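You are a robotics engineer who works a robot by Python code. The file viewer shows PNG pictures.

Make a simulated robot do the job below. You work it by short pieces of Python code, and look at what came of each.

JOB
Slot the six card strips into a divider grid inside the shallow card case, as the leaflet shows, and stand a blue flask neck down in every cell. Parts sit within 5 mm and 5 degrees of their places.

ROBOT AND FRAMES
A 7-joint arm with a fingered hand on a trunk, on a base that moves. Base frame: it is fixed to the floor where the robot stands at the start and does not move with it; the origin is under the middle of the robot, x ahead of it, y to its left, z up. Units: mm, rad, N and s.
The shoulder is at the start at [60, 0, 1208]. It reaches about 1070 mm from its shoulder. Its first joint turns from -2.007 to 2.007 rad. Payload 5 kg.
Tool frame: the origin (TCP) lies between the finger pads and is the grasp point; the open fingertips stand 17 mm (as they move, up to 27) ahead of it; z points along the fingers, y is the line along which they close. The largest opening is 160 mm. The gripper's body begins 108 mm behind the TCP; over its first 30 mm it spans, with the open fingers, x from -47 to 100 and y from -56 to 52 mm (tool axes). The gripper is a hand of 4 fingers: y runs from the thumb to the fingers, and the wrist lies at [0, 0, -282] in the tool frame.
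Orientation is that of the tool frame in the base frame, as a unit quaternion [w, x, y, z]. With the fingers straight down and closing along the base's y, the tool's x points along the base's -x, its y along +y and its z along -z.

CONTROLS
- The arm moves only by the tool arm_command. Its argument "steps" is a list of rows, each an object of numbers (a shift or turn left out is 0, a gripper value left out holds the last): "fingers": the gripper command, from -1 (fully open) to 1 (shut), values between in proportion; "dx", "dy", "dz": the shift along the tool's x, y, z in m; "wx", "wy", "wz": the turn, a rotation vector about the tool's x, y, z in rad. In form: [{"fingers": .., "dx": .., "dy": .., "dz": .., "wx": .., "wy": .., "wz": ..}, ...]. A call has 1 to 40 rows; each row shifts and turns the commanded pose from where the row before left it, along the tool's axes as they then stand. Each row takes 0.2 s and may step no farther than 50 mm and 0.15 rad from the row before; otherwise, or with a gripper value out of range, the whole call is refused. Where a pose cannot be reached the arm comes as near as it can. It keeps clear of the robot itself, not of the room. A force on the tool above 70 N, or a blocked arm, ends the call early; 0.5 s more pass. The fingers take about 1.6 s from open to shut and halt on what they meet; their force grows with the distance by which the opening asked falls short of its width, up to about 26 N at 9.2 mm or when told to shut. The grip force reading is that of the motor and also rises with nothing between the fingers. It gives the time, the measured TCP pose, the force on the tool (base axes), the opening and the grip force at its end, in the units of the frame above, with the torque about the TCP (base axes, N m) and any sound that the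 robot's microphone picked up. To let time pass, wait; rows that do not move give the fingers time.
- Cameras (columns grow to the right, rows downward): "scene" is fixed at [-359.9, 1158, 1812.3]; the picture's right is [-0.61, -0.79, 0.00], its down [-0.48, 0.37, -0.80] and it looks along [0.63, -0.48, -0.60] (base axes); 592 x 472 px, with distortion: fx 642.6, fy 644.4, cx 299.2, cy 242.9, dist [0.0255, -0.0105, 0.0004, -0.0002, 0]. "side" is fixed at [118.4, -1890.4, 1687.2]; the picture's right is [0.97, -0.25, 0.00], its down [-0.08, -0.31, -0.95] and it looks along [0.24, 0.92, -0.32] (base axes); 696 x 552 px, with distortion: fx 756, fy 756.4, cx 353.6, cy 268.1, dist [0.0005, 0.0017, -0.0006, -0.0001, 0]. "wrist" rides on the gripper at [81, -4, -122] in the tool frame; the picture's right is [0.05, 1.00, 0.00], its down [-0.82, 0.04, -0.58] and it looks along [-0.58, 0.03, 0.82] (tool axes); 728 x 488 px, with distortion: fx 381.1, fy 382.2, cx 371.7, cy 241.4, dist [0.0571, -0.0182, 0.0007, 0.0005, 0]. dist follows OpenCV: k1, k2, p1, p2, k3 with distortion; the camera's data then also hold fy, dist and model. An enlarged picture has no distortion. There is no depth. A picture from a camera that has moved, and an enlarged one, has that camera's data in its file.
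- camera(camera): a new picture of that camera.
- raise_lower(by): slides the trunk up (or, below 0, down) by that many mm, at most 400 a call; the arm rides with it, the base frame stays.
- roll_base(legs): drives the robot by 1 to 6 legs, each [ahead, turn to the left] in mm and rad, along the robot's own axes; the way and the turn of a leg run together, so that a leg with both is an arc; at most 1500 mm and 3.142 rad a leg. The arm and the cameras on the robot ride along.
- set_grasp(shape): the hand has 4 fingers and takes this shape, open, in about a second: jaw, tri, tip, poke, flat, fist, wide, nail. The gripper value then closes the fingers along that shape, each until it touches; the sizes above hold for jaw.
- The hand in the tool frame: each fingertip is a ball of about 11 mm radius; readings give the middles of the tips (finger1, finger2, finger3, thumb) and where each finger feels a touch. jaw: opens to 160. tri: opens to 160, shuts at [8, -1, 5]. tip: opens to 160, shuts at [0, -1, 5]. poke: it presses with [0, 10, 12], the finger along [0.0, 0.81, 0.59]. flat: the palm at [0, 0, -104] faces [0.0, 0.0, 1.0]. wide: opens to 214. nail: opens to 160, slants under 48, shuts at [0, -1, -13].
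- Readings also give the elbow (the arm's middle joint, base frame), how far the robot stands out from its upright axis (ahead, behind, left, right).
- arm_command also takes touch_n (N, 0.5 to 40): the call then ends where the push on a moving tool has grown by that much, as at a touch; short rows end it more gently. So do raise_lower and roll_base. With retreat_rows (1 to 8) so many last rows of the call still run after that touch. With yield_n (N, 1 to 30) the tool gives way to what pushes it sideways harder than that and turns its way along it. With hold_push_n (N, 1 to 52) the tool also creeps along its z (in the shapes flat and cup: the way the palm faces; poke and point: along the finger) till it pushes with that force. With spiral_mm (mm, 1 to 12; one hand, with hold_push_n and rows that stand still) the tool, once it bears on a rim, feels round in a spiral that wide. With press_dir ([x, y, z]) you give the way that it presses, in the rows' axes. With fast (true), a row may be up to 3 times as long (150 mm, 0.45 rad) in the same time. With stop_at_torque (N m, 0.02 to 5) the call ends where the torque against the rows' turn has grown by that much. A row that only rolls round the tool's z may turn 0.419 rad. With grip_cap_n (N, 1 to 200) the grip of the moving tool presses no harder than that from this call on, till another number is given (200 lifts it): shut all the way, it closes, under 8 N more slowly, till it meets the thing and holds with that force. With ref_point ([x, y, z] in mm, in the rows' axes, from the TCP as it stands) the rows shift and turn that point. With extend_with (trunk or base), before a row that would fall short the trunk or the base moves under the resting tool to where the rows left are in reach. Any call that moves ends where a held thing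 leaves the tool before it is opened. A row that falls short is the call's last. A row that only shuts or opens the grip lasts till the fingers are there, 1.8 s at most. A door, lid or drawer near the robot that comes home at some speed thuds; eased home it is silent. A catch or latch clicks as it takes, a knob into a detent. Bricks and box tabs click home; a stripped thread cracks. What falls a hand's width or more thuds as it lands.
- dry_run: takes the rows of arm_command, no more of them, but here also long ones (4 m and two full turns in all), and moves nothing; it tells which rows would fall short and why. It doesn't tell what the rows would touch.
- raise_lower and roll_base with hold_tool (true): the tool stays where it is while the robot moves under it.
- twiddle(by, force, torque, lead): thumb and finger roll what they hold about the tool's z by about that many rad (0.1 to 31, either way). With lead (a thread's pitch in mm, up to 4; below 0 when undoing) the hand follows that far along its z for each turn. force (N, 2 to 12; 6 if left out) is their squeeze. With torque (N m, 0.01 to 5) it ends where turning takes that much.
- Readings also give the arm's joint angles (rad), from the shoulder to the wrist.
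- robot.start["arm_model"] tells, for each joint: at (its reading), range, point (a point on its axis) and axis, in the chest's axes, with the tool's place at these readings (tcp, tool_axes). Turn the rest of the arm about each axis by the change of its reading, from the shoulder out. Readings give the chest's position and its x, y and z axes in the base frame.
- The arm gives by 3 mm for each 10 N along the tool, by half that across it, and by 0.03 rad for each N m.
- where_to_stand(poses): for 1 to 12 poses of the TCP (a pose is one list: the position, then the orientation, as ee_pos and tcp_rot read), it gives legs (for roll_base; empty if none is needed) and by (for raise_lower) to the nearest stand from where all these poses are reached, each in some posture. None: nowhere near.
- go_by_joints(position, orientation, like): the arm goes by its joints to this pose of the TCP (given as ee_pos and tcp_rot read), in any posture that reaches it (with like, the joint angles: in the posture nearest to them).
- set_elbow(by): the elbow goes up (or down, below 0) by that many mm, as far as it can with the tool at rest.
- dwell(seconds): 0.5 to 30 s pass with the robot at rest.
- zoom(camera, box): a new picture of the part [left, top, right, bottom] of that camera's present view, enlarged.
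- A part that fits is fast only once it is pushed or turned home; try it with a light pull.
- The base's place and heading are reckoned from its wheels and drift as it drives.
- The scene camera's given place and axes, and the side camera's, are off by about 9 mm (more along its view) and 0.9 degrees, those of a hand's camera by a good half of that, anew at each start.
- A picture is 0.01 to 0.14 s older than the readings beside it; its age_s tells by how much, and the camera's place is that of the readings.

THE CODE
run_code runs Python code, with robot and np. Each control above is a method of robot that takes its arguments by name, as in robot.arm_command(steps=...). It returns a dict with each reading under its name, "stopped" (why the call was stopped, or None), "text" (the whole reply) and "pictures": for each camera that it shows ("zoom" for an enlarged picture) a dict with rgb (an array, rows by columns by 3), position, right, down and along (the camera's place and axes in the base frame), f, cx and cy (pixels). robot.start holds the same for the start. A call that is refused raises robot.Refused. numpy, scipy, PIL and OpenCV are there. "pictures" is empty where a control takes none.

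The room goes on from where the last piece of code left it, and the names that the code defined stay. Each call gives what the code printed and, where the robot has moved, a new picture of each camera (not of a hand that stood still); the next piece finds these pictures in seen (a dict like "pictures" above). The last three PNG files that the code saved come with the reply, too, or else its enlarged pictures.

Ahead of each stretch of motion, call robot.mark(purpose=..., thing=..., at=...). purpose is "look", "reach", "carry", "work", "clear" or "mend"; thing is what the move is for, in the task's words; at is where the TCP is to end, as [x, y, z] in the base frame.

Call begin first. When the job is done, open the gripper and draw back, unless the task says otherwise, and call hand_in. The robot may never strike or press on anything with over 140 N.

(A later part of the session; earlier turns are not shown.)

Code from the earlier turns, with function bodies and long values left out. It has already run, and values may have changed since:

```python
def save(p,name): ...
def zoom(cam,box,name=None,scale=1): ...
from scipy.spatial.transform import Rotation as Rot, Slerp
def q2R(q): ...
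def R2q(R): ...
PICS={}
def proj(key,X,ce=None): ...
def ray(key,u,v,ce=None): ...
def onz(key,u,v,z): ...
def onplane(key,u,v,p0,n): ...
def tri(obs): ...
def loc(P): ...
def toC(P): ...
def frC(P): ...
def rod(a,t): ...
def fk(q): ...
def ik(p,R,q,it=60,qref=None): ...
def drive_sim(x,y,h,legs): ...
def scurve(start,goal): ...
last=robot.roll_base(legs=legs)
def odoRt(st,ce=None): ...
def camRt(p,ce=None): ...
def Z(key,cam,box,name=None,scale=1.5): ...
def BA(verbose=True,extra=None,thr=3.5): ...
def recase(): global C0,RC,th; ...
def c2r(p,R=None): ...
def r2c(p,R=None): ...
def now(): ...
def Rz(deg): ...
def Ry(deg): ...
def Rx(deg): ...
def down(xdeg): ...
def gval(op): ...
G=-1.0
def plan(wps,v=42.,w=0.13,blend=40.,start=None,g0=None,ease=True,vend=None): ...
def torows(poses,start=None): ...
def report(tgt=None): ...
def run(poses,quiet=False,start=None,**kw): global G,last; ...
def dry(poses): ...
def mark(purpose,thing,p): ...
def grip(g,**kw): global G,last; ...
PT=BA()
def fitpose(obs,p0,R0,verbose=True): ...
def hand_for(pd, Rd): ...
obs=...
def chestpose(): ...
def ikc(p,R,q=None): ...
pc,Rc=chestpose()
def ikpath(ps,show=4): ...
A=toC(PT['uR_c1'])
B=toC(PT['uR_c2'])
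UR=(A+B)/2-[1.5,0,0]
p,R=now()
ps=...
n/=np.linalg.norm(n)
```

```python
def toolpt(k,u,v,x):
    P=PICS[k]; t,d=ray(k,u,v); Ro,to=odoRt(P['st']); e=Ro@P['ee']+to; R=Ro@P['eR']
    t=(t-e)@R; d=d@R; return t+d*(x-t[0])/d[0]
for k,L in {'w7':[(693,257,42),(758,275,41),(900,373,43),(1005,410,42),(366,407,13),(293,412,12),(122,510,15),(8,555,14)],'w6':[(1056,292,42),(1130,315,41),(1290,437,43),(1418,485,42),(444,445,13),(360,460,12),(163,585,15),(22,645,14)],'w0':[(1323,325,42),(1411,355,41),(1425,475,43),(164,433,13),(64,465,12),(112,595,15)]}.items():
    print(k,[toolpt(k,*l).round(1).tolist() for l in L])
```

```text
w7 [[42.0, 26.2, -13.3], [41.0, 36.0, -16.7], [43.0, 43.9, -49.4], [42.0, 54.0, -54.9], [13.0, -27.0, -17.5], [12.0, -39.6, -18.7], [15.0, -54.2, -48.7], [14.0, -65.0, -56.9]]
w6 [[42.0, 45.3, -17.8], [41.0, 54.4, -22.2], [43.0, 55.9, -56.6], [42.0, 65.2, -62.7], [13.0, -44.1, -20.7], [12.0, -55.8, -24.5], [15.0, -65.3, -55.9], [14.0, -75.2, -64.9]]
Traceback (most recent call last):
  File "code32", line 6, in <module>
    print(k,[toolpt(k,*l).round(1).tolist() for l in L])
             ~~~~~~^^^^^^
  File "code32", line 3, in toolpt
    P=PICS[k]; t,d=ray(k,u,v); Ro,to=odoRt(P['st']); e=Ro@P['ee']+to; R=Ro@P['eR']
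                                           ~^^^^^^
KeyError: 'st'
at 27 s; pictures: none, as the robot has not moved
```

```python
for k in ['w0','w1','w2']: PICS[k]['st']=0
Rg=Ry(-27)@down(90); print(Rg[:,2])
p,R=now()
ps=plan([(p+[0,-3,55],None,gval(24),25),([30,-40,1030],down(165),None,70),([230,-410,1030],Ry(-22)@down(95),gval(18),90),([368,UR[1],970],Rg,gval(17),30),([378,UR[1],925],None,None)],g0=gval(22))
ikpath(ps,5)
mark('clear','left U-shaped card strip',p+[0,-3,55])
grip(gval(22))
mark('reach','right U-shaped card strip',[379,UR[1],886])
run(ps); print(last['elbow'],last['fingertips'])
Z('w8','wrist',[100,0,640,420],'a.png',2)
```

```text
[ 0.45  0.   -0.89]
0 [  2.  54. 904.] [ 0.78  0.74  1.11  2.54 -1.4   0.67 -0.38] 0.0
5 [  45.  -66. 1027.] [ 1.46  0.56  1.6   2.44 -1.03  0.99 -0.79] 0.0
10 [ 141. -246. 1030.] [ 1.6   0.68  1.33  2.16 -1.05  0.88 -0.65] 0.0
15 [ 258. -408. 1016.] [ 1.42  0.89  1.07  1.73 -1.05  0.8  -0.37] 0.0
20 [ 378. -430.  925.] [ 1.14  1.17  0.92  1.35 -1.11  0.73 -0.28] 0.0
pos [  1.5  54.6 890.2] op 21.9 grip 0.1 F [ 0.4  0.7 -0.5] q [ 0.74  0.76  1.06  2.53 -1.46  0.65 -0.32] mean force: [-0.06, -0.08, 0.69] joints allow a turn about the tool's z of: [5.76, -2.618]
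pos [ 377.6 -430.7  927.9] op 17.9 grip 0.0 F [ 0.6  0.3 -0.5] err [-0.4 -1.   2.9] rot [ 0.02 -0.14 -0.02] q [ 1.15  1.18  0.94  1.35 -1.13  0.74 -0.28] joints allow a turn about the tool's z of: [4.712, -2.793]
[490.4, -49.1, 1338.4] [[29.9, 18.9, 5.5], [0.3, 20.4, 6.5], [-29.6, 19.1, 6.6], [-0.6, -22.4, 3.6]]
at 33 s; pictures: scene, wrist, side, a.png
```

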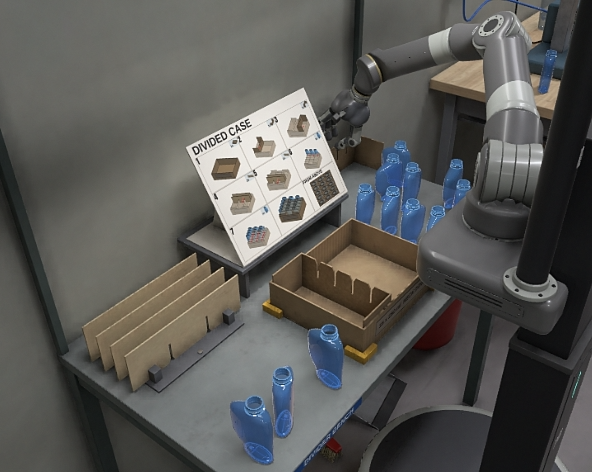

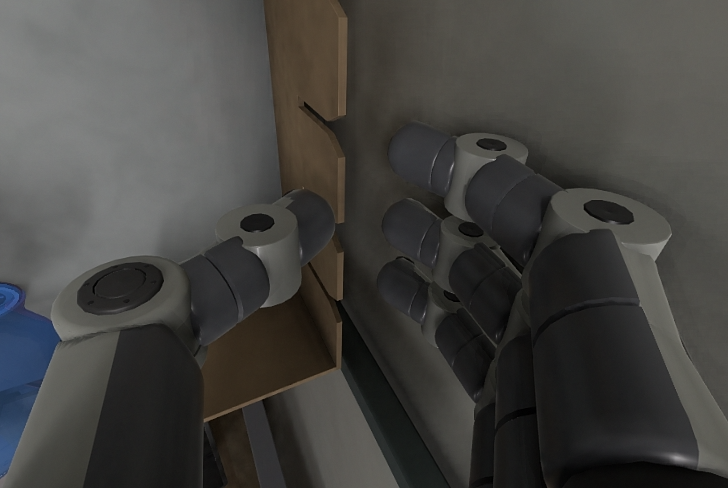

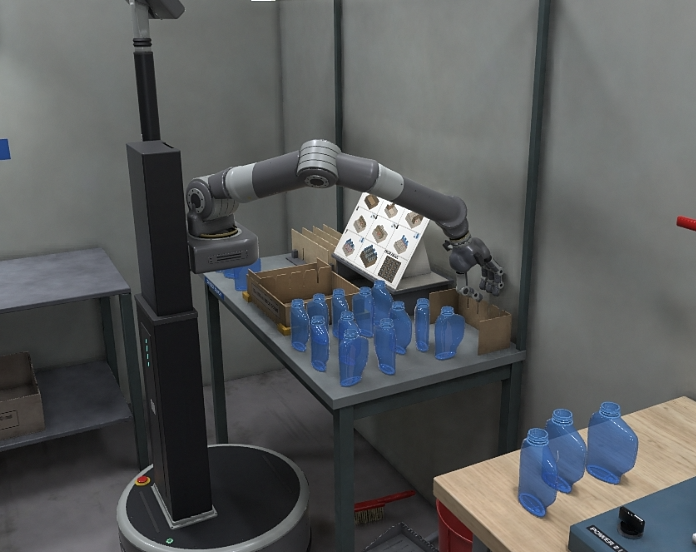

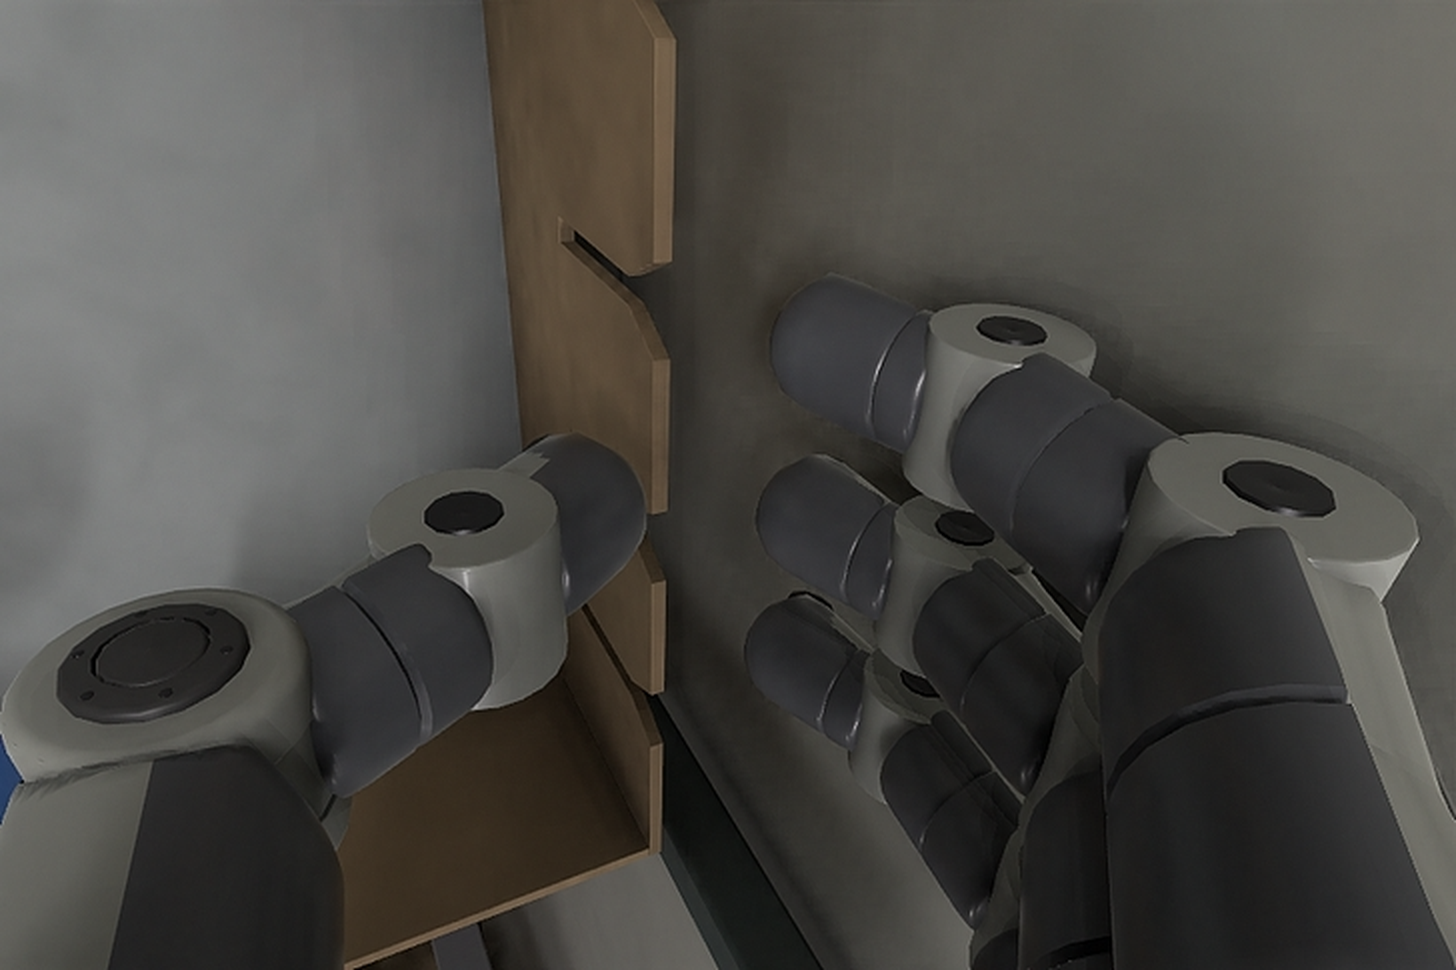

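```python
W=[toC(onz('w8',u,v,900)) for u,v in [(661,852),(676,40),(672,262),(670,360),(667,513)]]; print(W)
p,R=now()
for t in last['fingertips']: print(p+R@t)
```

```text
[array([ 383.09, -555.88,  900.  ]), array([ 383.21, -364.97,  900.  ]), array([ 383.21, -397.28,  900.  ]), array([ 383.16, -414.68,  900.  ]), array([ 383.1, -447.1,  900. ])]
[ 396.97 -400.85  931.64]
[ 398.76 -430.45  931.42]
[ 397.64 -460.35  930.73]
[ 359.35 -431.33  914.48]
at 33 s; pictures: none, as the robot has not moved
```

```python
run(plan([(p+[1.5,0,-42],None,None)],v=12,ease=False),touch_n=4)
if not last['stopped']:
    grip(1,grip_cap_n=20); print(last['fingertips'])
Z('w9','wrist',[100,0,640,420],'a.png',1.5)
Z('t1','side',[420,250,536,370],'b.png',1.5)
```

```text
pos [ 379.7 -430.5  885.6] op 16.3 grip 0.1 F [-2.4 -1.5  1.3] err [ 0.5  0.3 -0.3] rot [-0.13 -0.06  0.13] q [ 1.13  1.24  0.92  1.33 -1.18  0.68 -0.24] touch: [[29.6, 49.3, -5.8], [0.3, 47.9, -6.3], [-29.7, 48.3, -5.9], None] joints allow a turn about the tool's z of: [4.712, -2.793]
pos [ 380.1 -430.3  885.2] op 0.3 grip 19.6 F [-0.8 -0.4  0.5] q [ 1.13  1.25  0.92  1.33 -1.17  0.69 -0.25] mean force: [-0.54, -0.1, 0.33] touch: [[30.7, 2.6, 1.9], [0.1, 1.6, 3.2], [-29.8, 1.4, 3.6], [0.7, -4.5, 9.1]] joints allow a turn about the tool's z of: [4.712, -2.793]
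[[29.9, 10.9, 6.2], [0.5, 9.4, 6.1], [-29.4, 8.6, 5.7], [-0.1, -12.8, 4.1]]
at 36 s; pictures: scene, wrist, side, a.png, b.png
```

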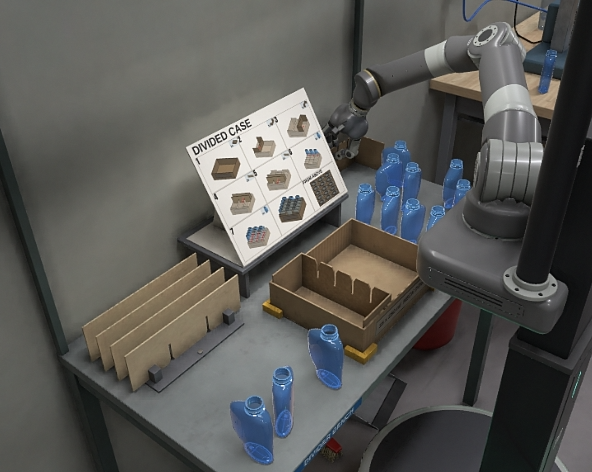

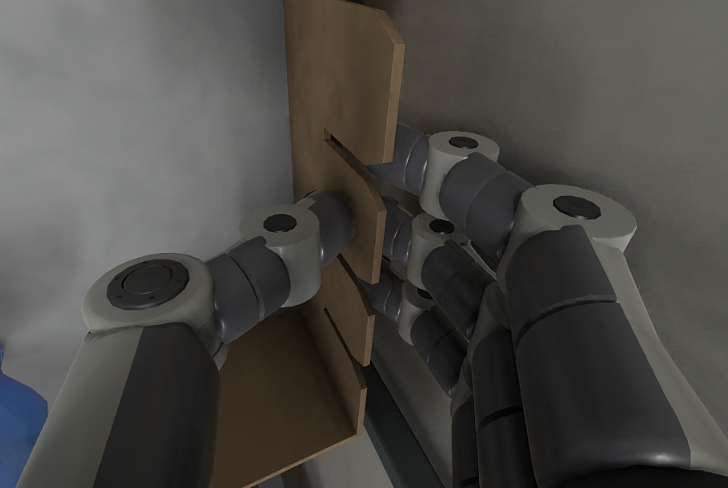

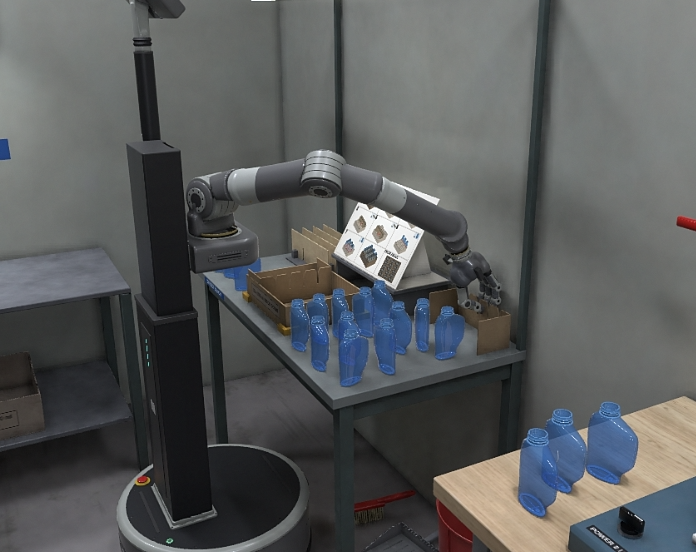

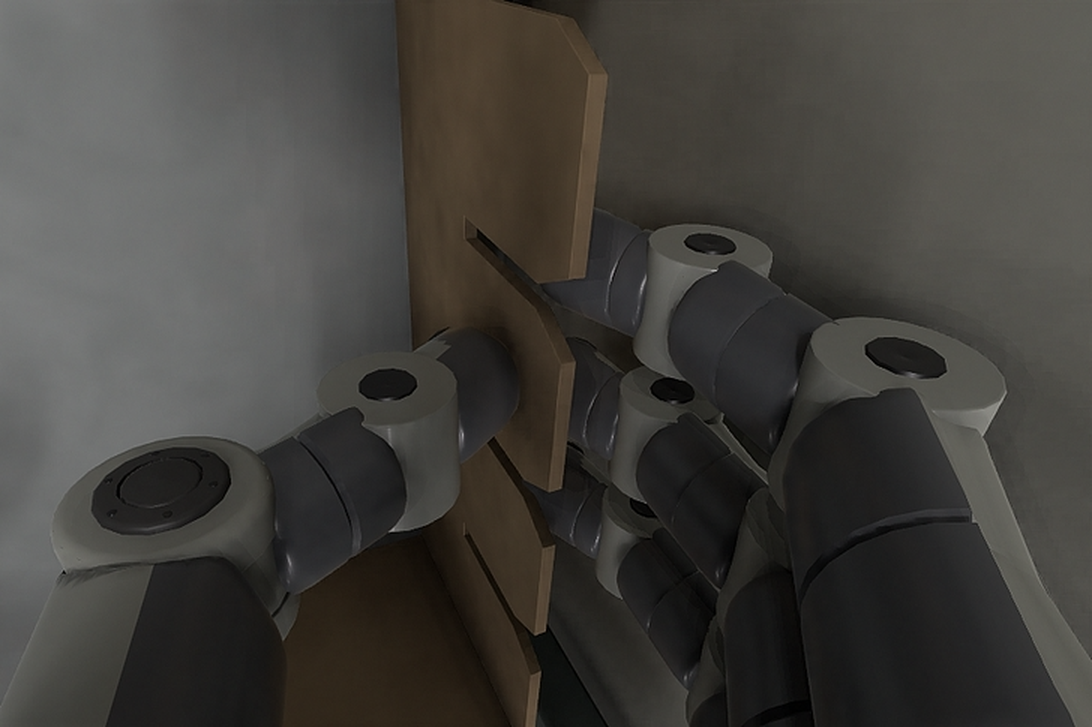

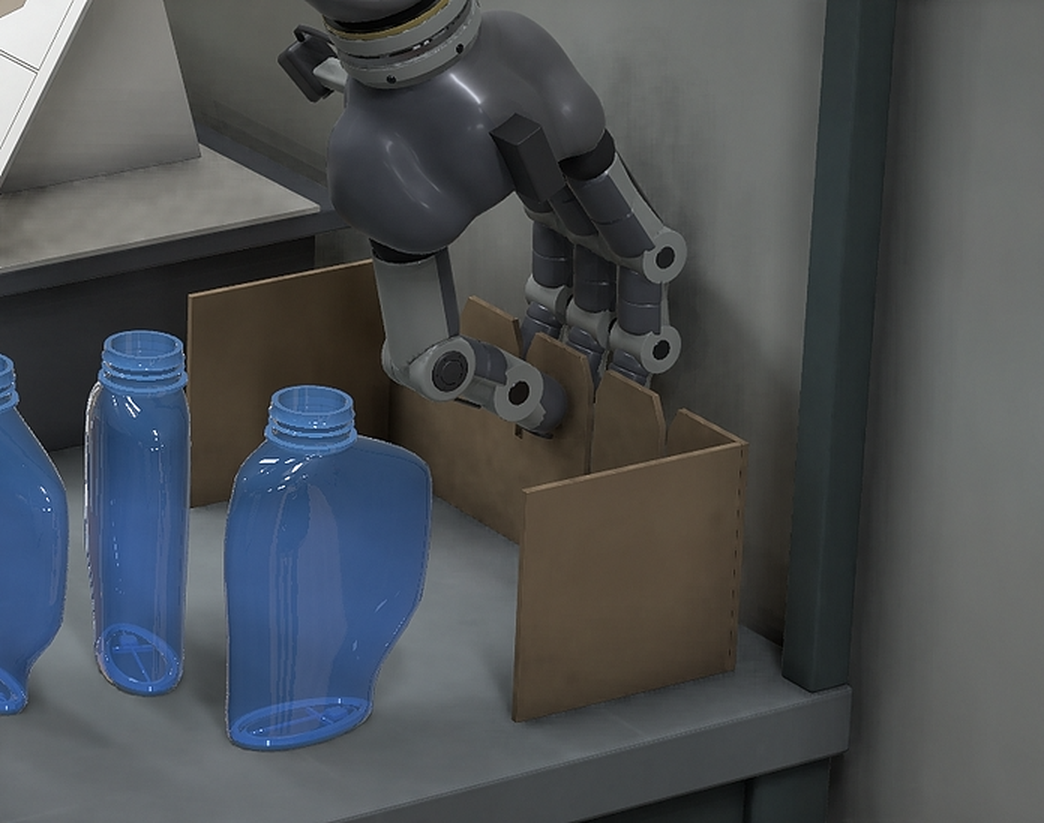

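```python
mark('carry','right U-shaped card strip',[0,-54,892])
p,R=now()
run(plan([(p+[-32,0,10],Ry(-10)@down(90),None)],v=14,w=0.08)); print(last['touch'])
last=robot.raise_lower(by=150); report(); print(last['touch'],last['trunk travel left (down, up)'])
Z('t1','side',[410,200,526,320],'b.png',1.5)
```

```text
pos [ 347.2 -431.4  894.7] op 0.2 grip 19.8 F [-0.1 -0.5 -0.9] err [-1.  -1.1 -0.5] rot [-0.36 -0.26  0.07] q [ 0.99  1.21  0.83  1.15 -1.15  1.1  -0.45] touch: [[31.0, 1.4, 3.3], [0.4, -0.2, 3.8], [-30.2, -0.7, 4.2], [0.2, -4.4, 5.8]] joints allow a turn about the tool's z of: [4.538, -2.443]
[[31.0, 1.4, 3.3], [0.4, -0.2, 3.8], [-30.2, -0.7, 4.2], [0.2, -4.4, 5.8]]
pos [ 348.6 -430.9 1044.9] op 0.0 grip 20.1 F [ 0.4 -0.1  0.4] q [ 0.99  1.22  0.84  1.15 -1.16  1.11 -0.45] touch: [[31.7, 1.1, 3.8], [-0.4, 0.3, 4.6], [-30.4, -1.3, 4.1], [0.1, -3.1, 5.7]]
[[31.7, 1.1, 3.8], [-0.4, 0.3, 4.6], [-30.4, -1.3, 4.1], [0.1, -3.1, 5.7]] [-968.0, 22.0]
at 40 s; pictures: scene, wrist, side, b.png
```

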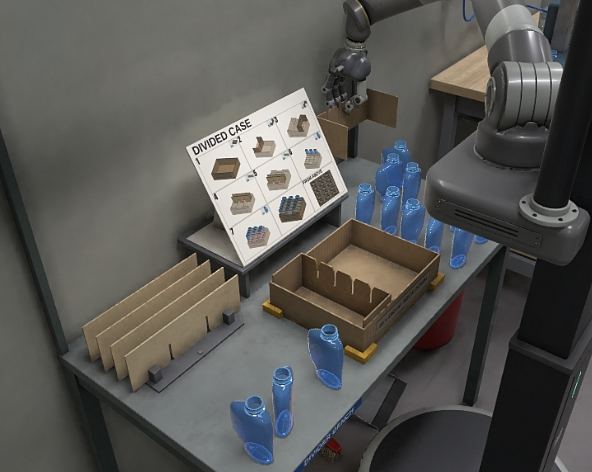

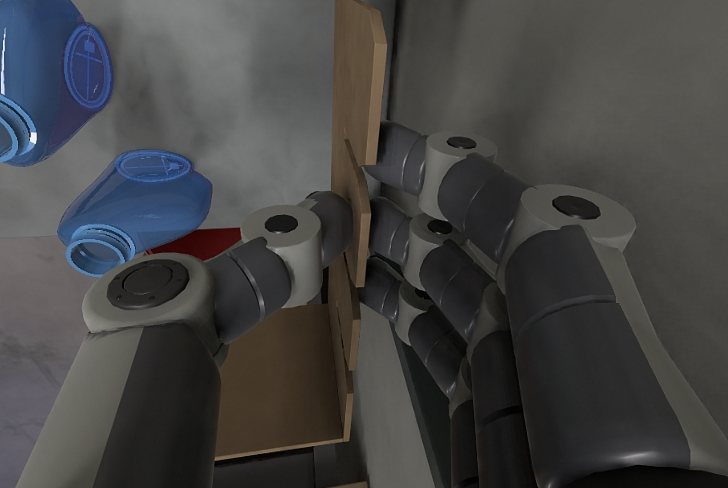

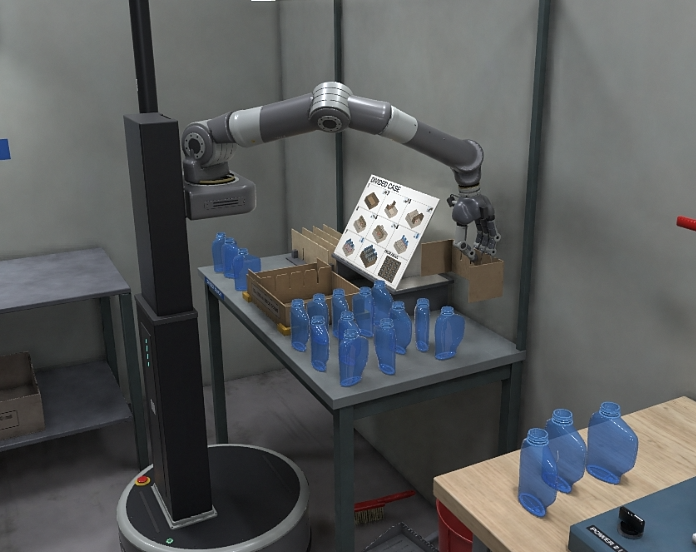

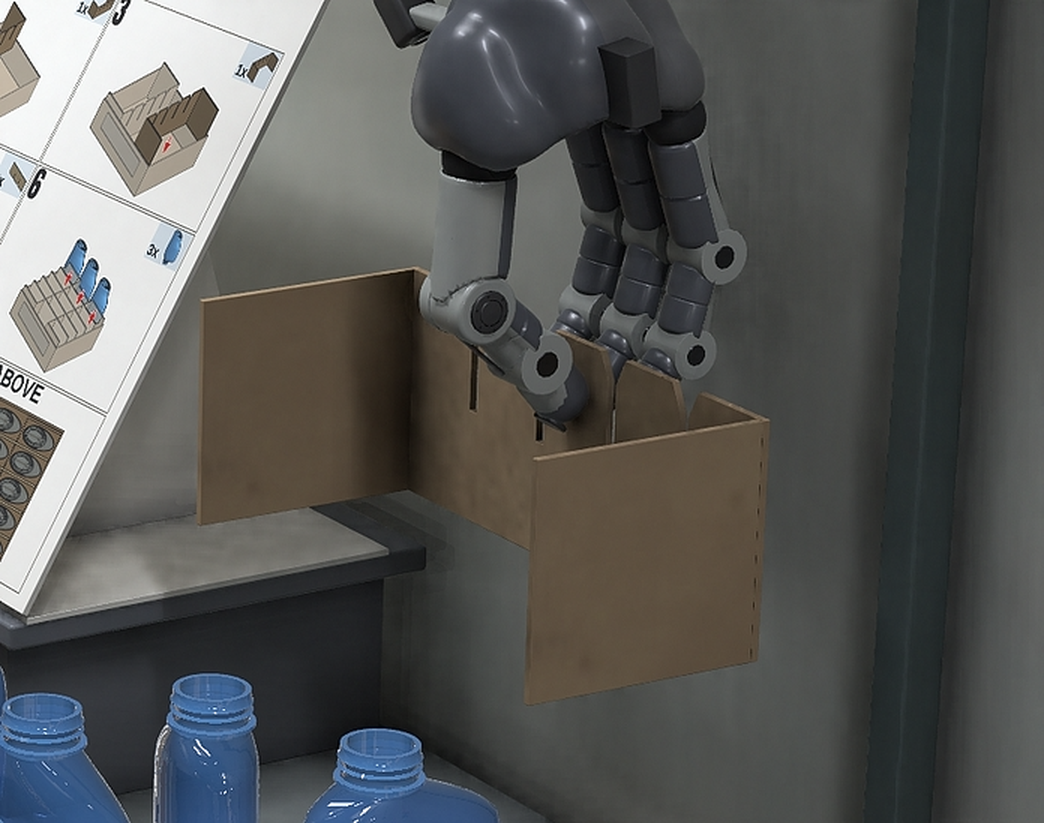

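```python
Z('t2','scene',[305,75,410,165],'a.png',1.5)
obs=[('t1',769,420,(-125,0,100)),('t1',757,661,(-125,0,0)),('t1',535,461,(-125,108,100)),('t1',527,704,(-125,108,0)),('t1',202,301,(122,108,100)),('t1',198,524,(122,108,0)),('t1',409,490,(122,3,0))]
pU,RU=fitpose(obs,np.array([352,-431,960.]),Rz(90))
print([proj('t2',frC(pU+RU@m)).round(0).tolist() for m in [(-122,108,100),(-122,108,0),(125,108,100),(125,108,0),(-122,3,0)]])
```

```text
fit p [ 345.2  -436.55  961.81] rot [-0.73 -0.04 -1.75] res [-0. -1. -1.  0.  1. -1. -0.  2.  1. -1.  1.  2. -1. -1.]
[[779.0, 168.0], [760.0, 417.0], [378.0, 406.0], [371.0, 668.0], [531.0, 343.0]]
at 40 s; pictures: a.png
```

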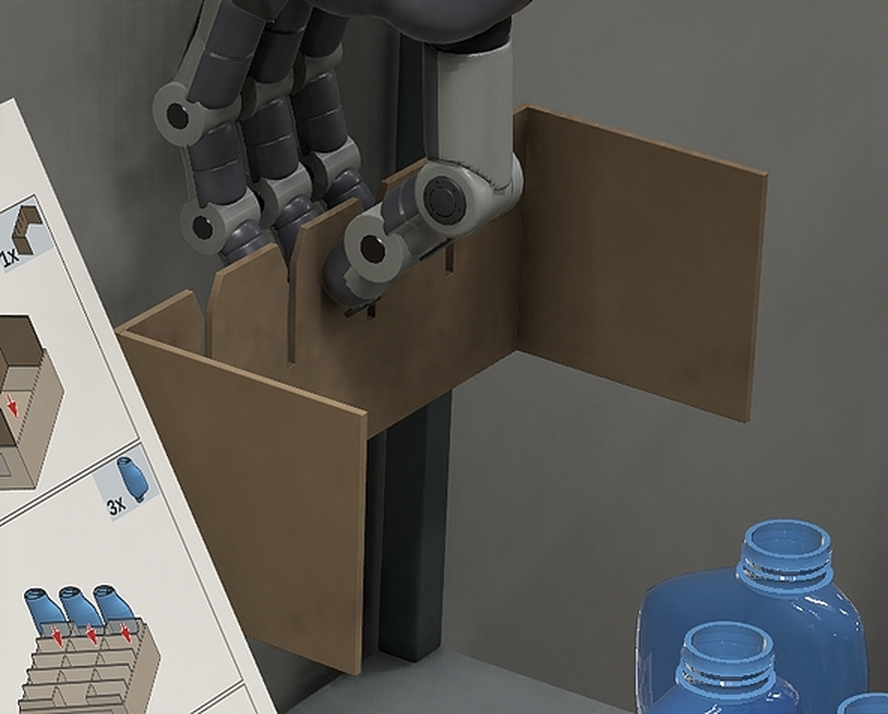

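```python
obs+=[('t2',762,175,(-122,108,100)),('t2',745,422,(-122,108,0)),('t2',361,414,(125,108,100)),('t2',356,675,(125,108,0)),('t2',517,350,(-122,3,0)),('t2',527,103,(-125,0,100))]
pU,RU=fitpose(obs,np.array([352,-431,960.]),Rz(90))
p,R=now(); INH=((pU-p)@R,R.T@RU); print(INH[0],np.degrees(Rot.from_matrix(INH[1]).as_rotvec()))
Rf=Ry(1.5)@Rz(180)
w1=hand_for([130,-425,975],Rz(100)); w2=hand_for([25,-200,972],Rz(160)); w3=hand_for([-1,-52,955],Rf); w4=hand_for([-1,-52,893],Rf)
ps=plan([w1+(None,90),w2+(None,80),w3+(None,25),w4+(None,)])
ikpath(ps,5)
for pp,RR,g in ps:
    c=[pp+RR@(INH[0]+INH[1]@np.array(m)) for m in [(125,0,0),(-125,0,0),(125,108,0),(-125,108,0)]]
    print(np.array(c).round(0).tolist())
```

```text
fit p [ 348.53 -431.75  959.63] rot [-0.73  0.11 -1.69] res [-1. -0. -2.  0.  1. -1. -0.  2.  1. -0.  2.  1. -1. -0.  1. -0.  0.  1.  1. -0. -1.  1. -0.  0. -2. -1.]
[ -0.3  -15.29  83.89] [-169.6    -2.46   -0.78]
0 [ 335. -431. 1046.] [ 1.02  1.19  0.84  1.21 -1.16  1.09 -0.44] 0.0
5 [ 150. -413. 1058.] [ 1.46  0.97  0.94  1.83 -1.15  0.86 -0.55] 0.0
10 [  65. -285. 1058.] [ 1.61  0.89  1.08  2.21 -1.22  0.8  -0.91] 0.0
15 [  12. -118. 1048.] [ 1.41  0.85  1.13  2.49 -1.36  0.75 -0.96] 0.0
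19 [  1. -52. 978.] [ 1.06  0.97  0.9   2.49 -1.67  0.64 -0.63] 0.0
[[337.0, -306.0, 959.0], [333.0, -556.0, 962.0], [229.0, -305.0, 959.0], [225.0, -554.0, 962.0]]
[[307.0, -306.0, 961.0], [309.0, -556.0, 964.0], [199.0, -306.0, 961.0], [201.0, -556.0, 964.0]]
[[263.0, -304.0, 964.0], [274.0, -554.0, 966.0], [155.0, -309.0, 964.0], [166.0, -559.0, 966.0]]
[[218.0, -303.0, 967.0], [239.0, -553.0, 969.0], [110.0, -312.0, 967.0], [131.0, -562.0, 969.0]]
[[172.0, -301.0, 970.0], [204.0, -549.0, 971.0], [65.0, -315.0, 970.0], [97.0, -563.0, 971.0]]
[[124.0, -291.0, 973.0], [176.0, -535.0, 973.0], [18.0, -313.0, 973.0], [70.0, -558.0, 973.0]]
[[79.0, -272.0, 974.0], [160.0, -509.0, 974.0], [-23.0, -307.0, 974.0], [58.0, -544.0, 974.0]]
[[47.0, -253.0, 974.0], [157.0, -477.0, 974.0], [-50.0, -300.0, 974.0], [60.0, -525.0, 974.0]]
[[21.0, -233.0, 974.0], [158.0, -443.0, 974.0], [-69.0, -293.0, 974.0], [67.0, -502.0, 974.0]]
[[-4.0, -216.0, 973.0], [158.0, -407.0, 973.0], [-86.0, -286.0, 973.0], [75.0, -477.0, 973.0]]
[[-28.0, -200.0, 973.0], [157.0, -369.0, 973.0], [-101.0, -280.0, 973.0], [83.0, -449.0, 973.0]]
[[-50.0, -185.0, 973.0], [154.0, -330.0, 973.0], [-112.0, -273.0, 973.0], [91.0, -418.0, 973.0]]
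[[-70.0, -170.0, 972.0], [150.0, -289.0, 972.0], [-122.0, -265.0, 972.0], [99.0, -384.0, 972.0]]
[[-88.0, -151.0, 971.0], [145.0, -241.0, 970.0], [-127.0, -251.0, 971.0], [106.0, -342.0, 970.0]]
[[-103.0, -126.0, 968.0], [139.0, -188.0, 966.0], [-130.0, -230.0, 968.0], [112.0, -293.0, 966.0]]
[[-113.0, -98.0, 964.0], [134.0, -137.0, 961.0], [-130.0, -205.0, 964.0], [117.0, -243.0, 961.0]]
[[-121.0, -70.0, 961.0], [128.0, -86.0, 955.0], [-128.0, -178.0, 961.0], [122.0, -194.0, 955.0]]
[[-126.0, -52.0, 936.0], [124.0, -52.0, 930.0], [-126.0, -160.0, 936.0], [124.0, -160.0, 930.0]]
[[-126.0, -52.0, 910.0], [124.0, -52.0, 903.0], [-126.0, -160.0, 910.0], [124.0, -160.0, 903.0]]
[[-126.0, -52.0, 896.0], [124.0, -52.0, 890.0], [-126.0, -160.0, 896.0], [124.0, -160.0, 890.0]]
at 40 s; pictures: none, as the robot has not moved
```

```python
run(ps)
Z('a1','scene',[315,160,450,290],'a.png',2)
Z('a2','side',[245,225,361,325],'b.png',2)
pe,Re=np.array([-1,-52,893.]),Rf
for k in ['a1','a2']: print([(m,proj(k,frC(pe+Re@m)).round(0).tolist()) for m in [(125,108,100),(125,108,0),(125,0,100),(125,0,0),(-125,108,100),(-125,108,0),(-125,0,100),(-125,0,0)]])
```

```text
pos [  1.1 -50.6 979.2] op 0.0 grip 20.2 F [-0.2  1.  -0.5] err [-0.4  1.5  1. ] rot [ 0.26 -0.02 -0.3 ] q [ 1.07  0.98  0.92  2.5  -1.68  0.65 -0.63] touch: [[29.8, 1.0, 3.5], [0.2, 0.2, 4.8], [-30.1, -0.2, 4.9], [0.5, -2.8, 5.2]] joints allow a turn about the tool's z of: [4.189, -2.269]
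[((125, 108, 100), [1031.0, 406.0]), ((125, 108, 0), [1003.0, 665.0]), ((125, 0, 100), [859.0, 563.0]), ((125, 0, 0), [836.0, 828.0]), ((-125, 108, 100), [373.0, 180.0]), ((-125, 108, 0), [369.0, 426.0]), ((-125, 0, 100), [186.0, 314.0]), ((-125, 0, 0), [189.0, 566.0])]
[((125, 108, 100), [503.0, 490.0]), ((125, 108, 0), [508.0, 849.0]), ((125, 0, 100), [350.0, 378.0]), ((125, 0, 0), [356.0, 724.0]), ((-125, 108, 100), [1346.0, 372.0]), ((-125, 108, 0), [1339.0, 715.0]), ((-125, 0, 100), [1168.0, 270.0]), ((-125, 0, 0), [1163.0, 601.0])]
at 45 s; pictures: scene, wrist, side, a.png, b.png
```

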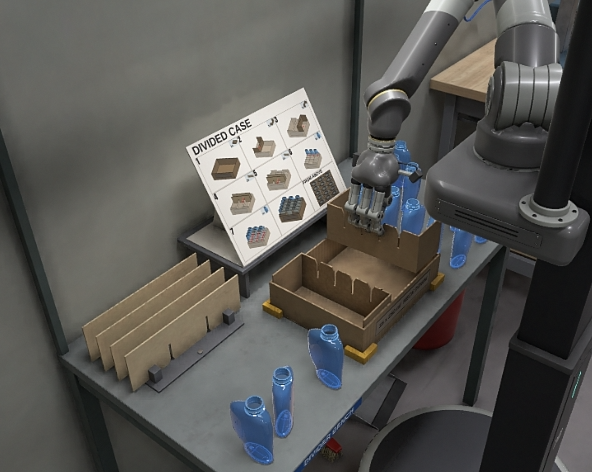

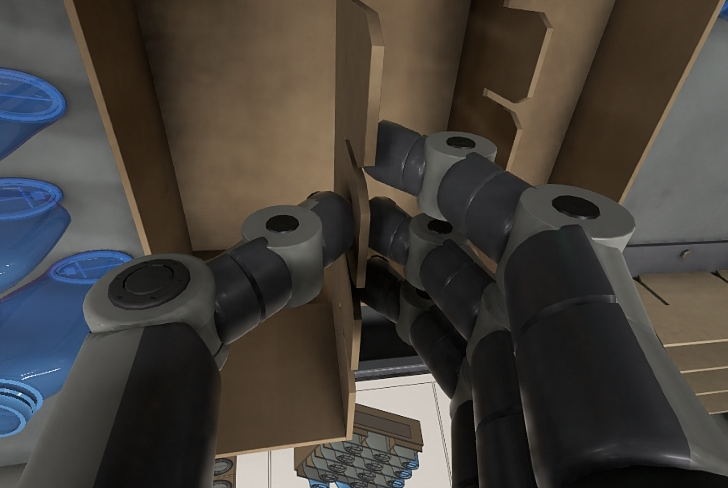

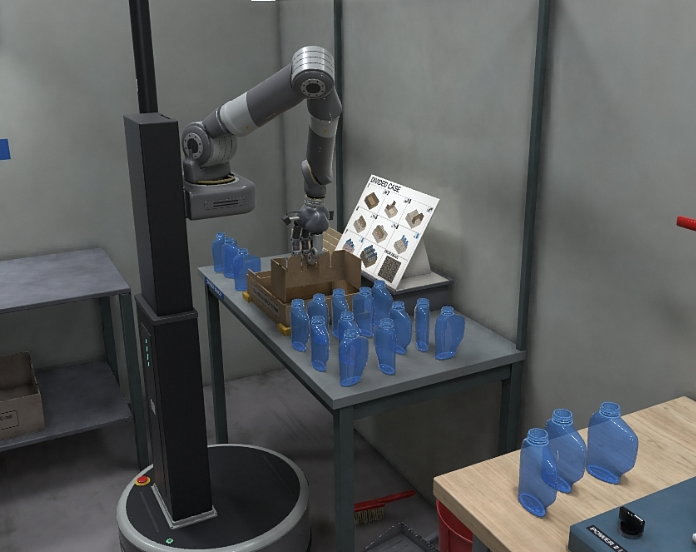

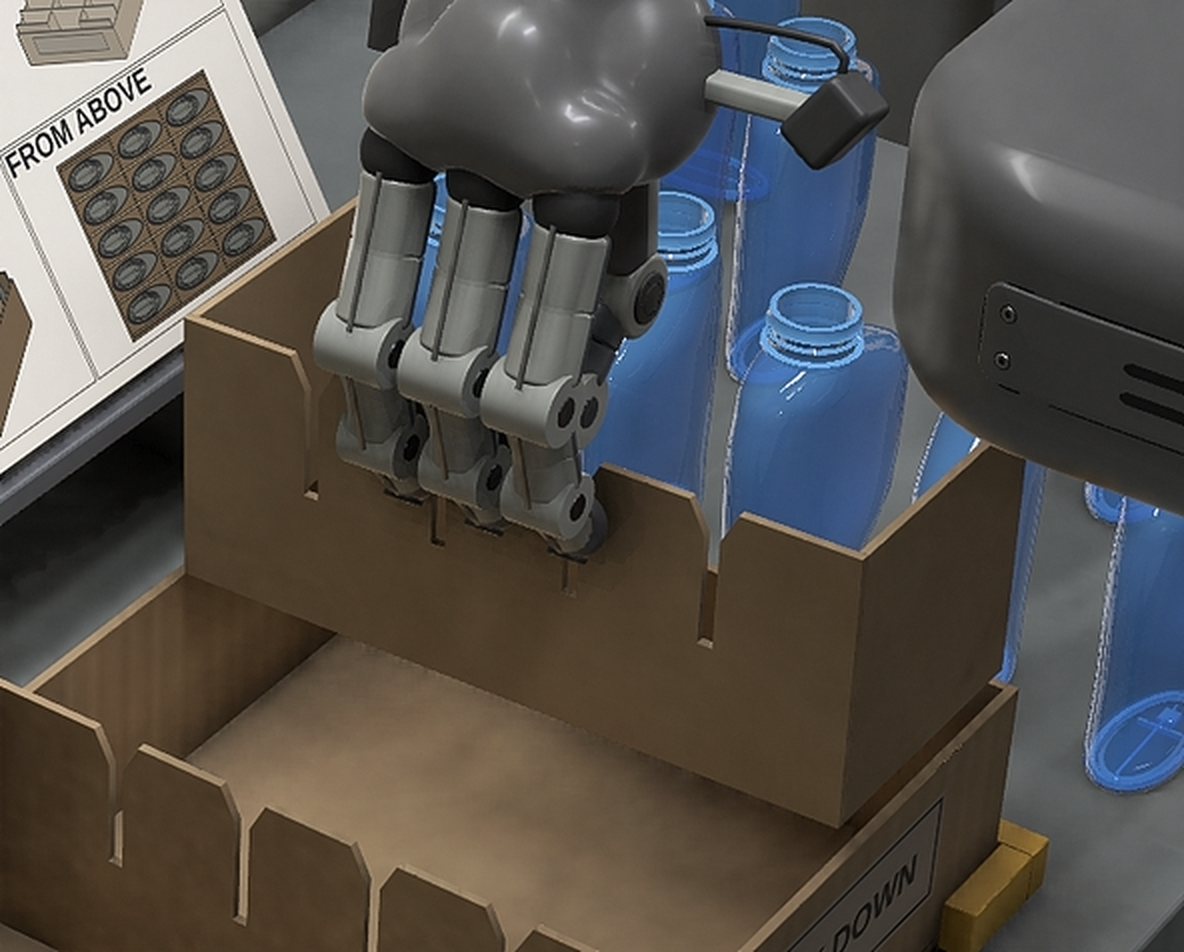

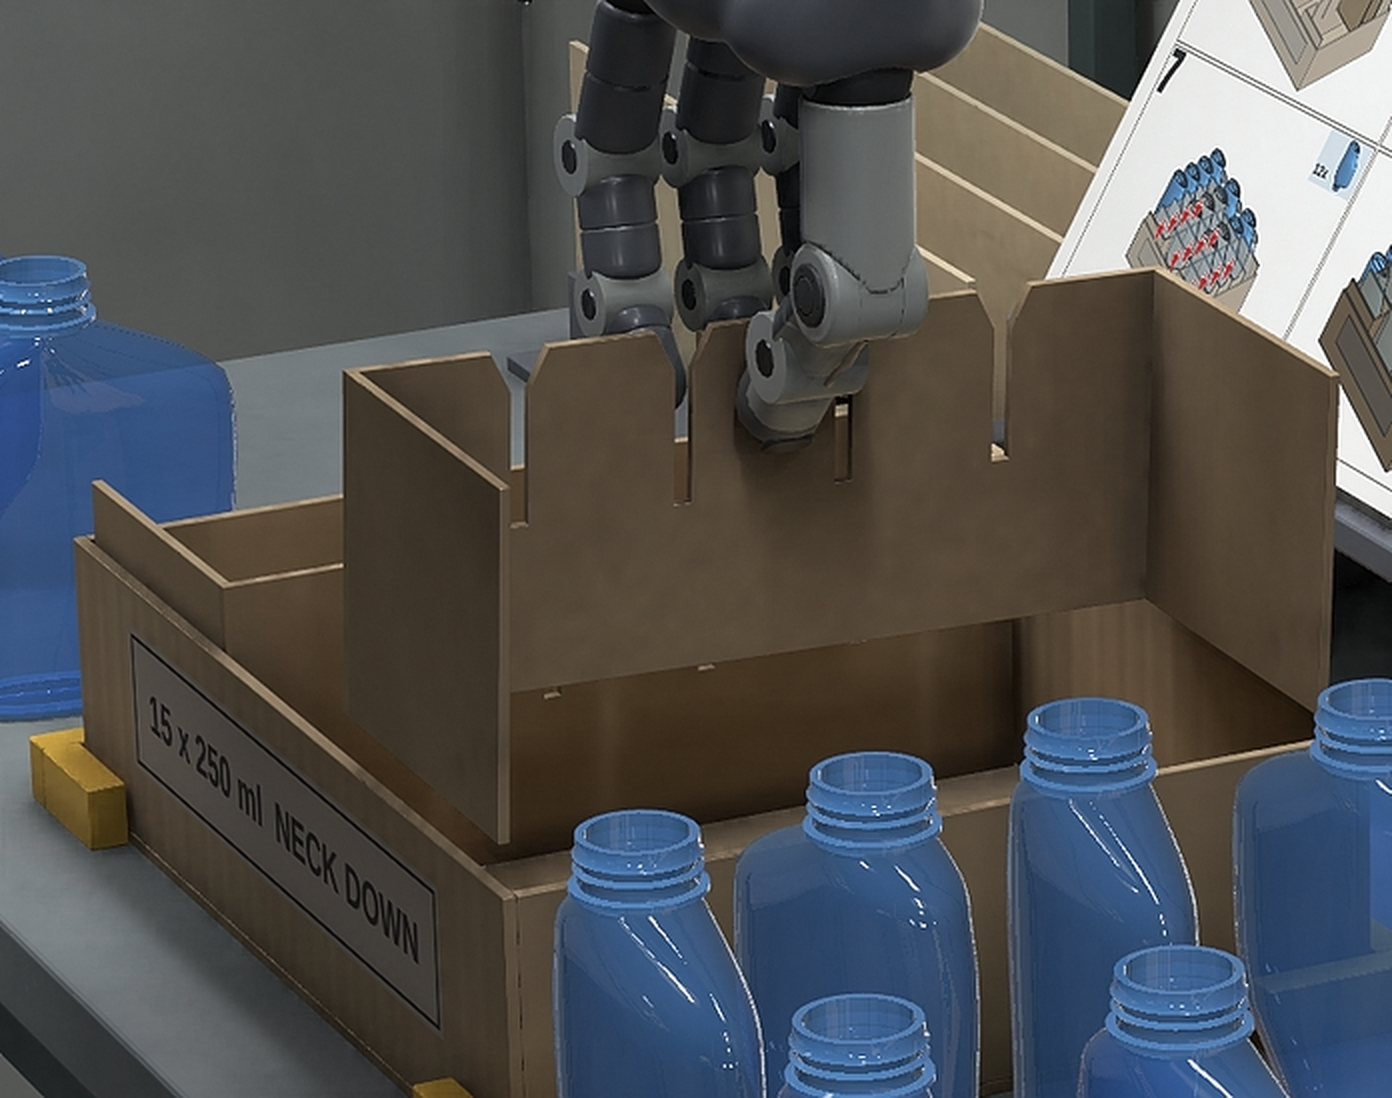

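```python
obs=[('a1',862,560,(125,0,100)),('a1',838,828,(125,0,0)),('a1',184,320,(-125,0,100)),('a1',186,574,(-125,0,0)),('a1',1001,667,(125,108,0)),
('a2',499,490,(125,108,100)),('a2',500,843,(125,108,0)),('a2',343,372,(125,0,100)),('a2',1340,375,(-125,108,100)),('a2',1145,598,(-122,3,0)),('a2',1154,273,(-122,3,100))]
pU,RU=fitpose(obs,pe,Rz(180))
for m in [(125,0,0),(125,108,0),(-125,0,0),(-125,108,0)]: print(m,pU+RU@m)
print(proj('a1',PT['cFR']),proj('a2',PT['cFR']),proj('a2',PT['cFL']))
```

```text
fit p [ -3.1  -48.41 894.17] rot [0.9  1.95 0.51] res [ 0.  0.  0.  1. -0. -1. -1.  0.  1.  2.  1. -2. -0.  2.  1. -1. -1. -0. -0.  4.  0. -2.]
(125, 0, 0) [-128.03  -49.55  898.41]
(125, 108, 0) [-127.1  -157.53  896.69]
(-125, 0, 0) [121.82 -47.27 889.93]
(-125, 108, 0) [ 122.75 -155.25  888.21]
[1018.57  687.68] [505.61 899.77] [ 74.96 538.22]
at 45 s; pictures: none, as the robot has not moved
```

```python
p,R=now(); INH=((pU-p)@R,R.T@RU)
seq=[([-2,-50.5,893.5],Rx(0.4)@Ry(1.7)@Rz(180.2)),([-1.3,-51.5,891.5],Rf),([-1.2,-51.5,888.5],Rf),([-1.0,-51.5,885.7],Rf)]
run([hand_for(a,b)+(G,) for a,b in seq],touch_n=4)
Z('a1','scene',[315,170,450,290],'a.png',2)
Z('a2','side',[255,228,371,328],'b.png',2)
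pe,Re=np.array([-1,-51.5,885.7]),Rf
for k in ['a1','a2']: print([(m,proj(k,frC(pe+Re@m)).round(0).tolist()) for m in [(125,108,100),(125,108,0),(125,0,100),(125,0,0),(-125,108,100),(-125,0,100),(-122,3,100)]])
```

```text
pos [  2.2 -53.7 973.3] op 0.0 grip 20.3 F [ 0.7  0.3 -0.5] err [-0.3 -1.3  2.5] rot [ 0.27 -0.06  0.58] q [ 1.06  0.99  0.89  2.49 -1.73  0.65 -0.58] touch: [[31.0, 0.6, 4.9], [0.0, 0.3, 5.4], [-30.1, -0.4, 4.6], [0.1, -3.2, 5.3]] joints allow a turn about the tool's z of: [4.189, -2.443]
[((125, 108, 100), [1064.0, 382.0]), ((125, 108, 0), [1033.0, 661.0]), ((125, 0, 100), [878.0, 553.0]), ((125, 0, 0), [853.0, 839.0]), ((-125, 108, 100), [353.0, 136.0]), ((-125, 0, 100), [151.0, 281.0]), ((-122, 3, 100), [165.0, 280.0])]
[((125, 108, 100), [393.0, 483.0]), ((125, 108, 0), [398.0, 841.0]), ((125, 0, 100), [240.0, 370.0]), ((125, 0, 0), [246.0, 715.0]), ((-125, 108, 100), [1235.0, 364.0]), ((-125, 0, 100), [1057.0, 261.0]), ((-122, 3, 100), [1052.0, 265.0])]
at 46 s; pictures: scene, wrist, side, a.png, b.png
```

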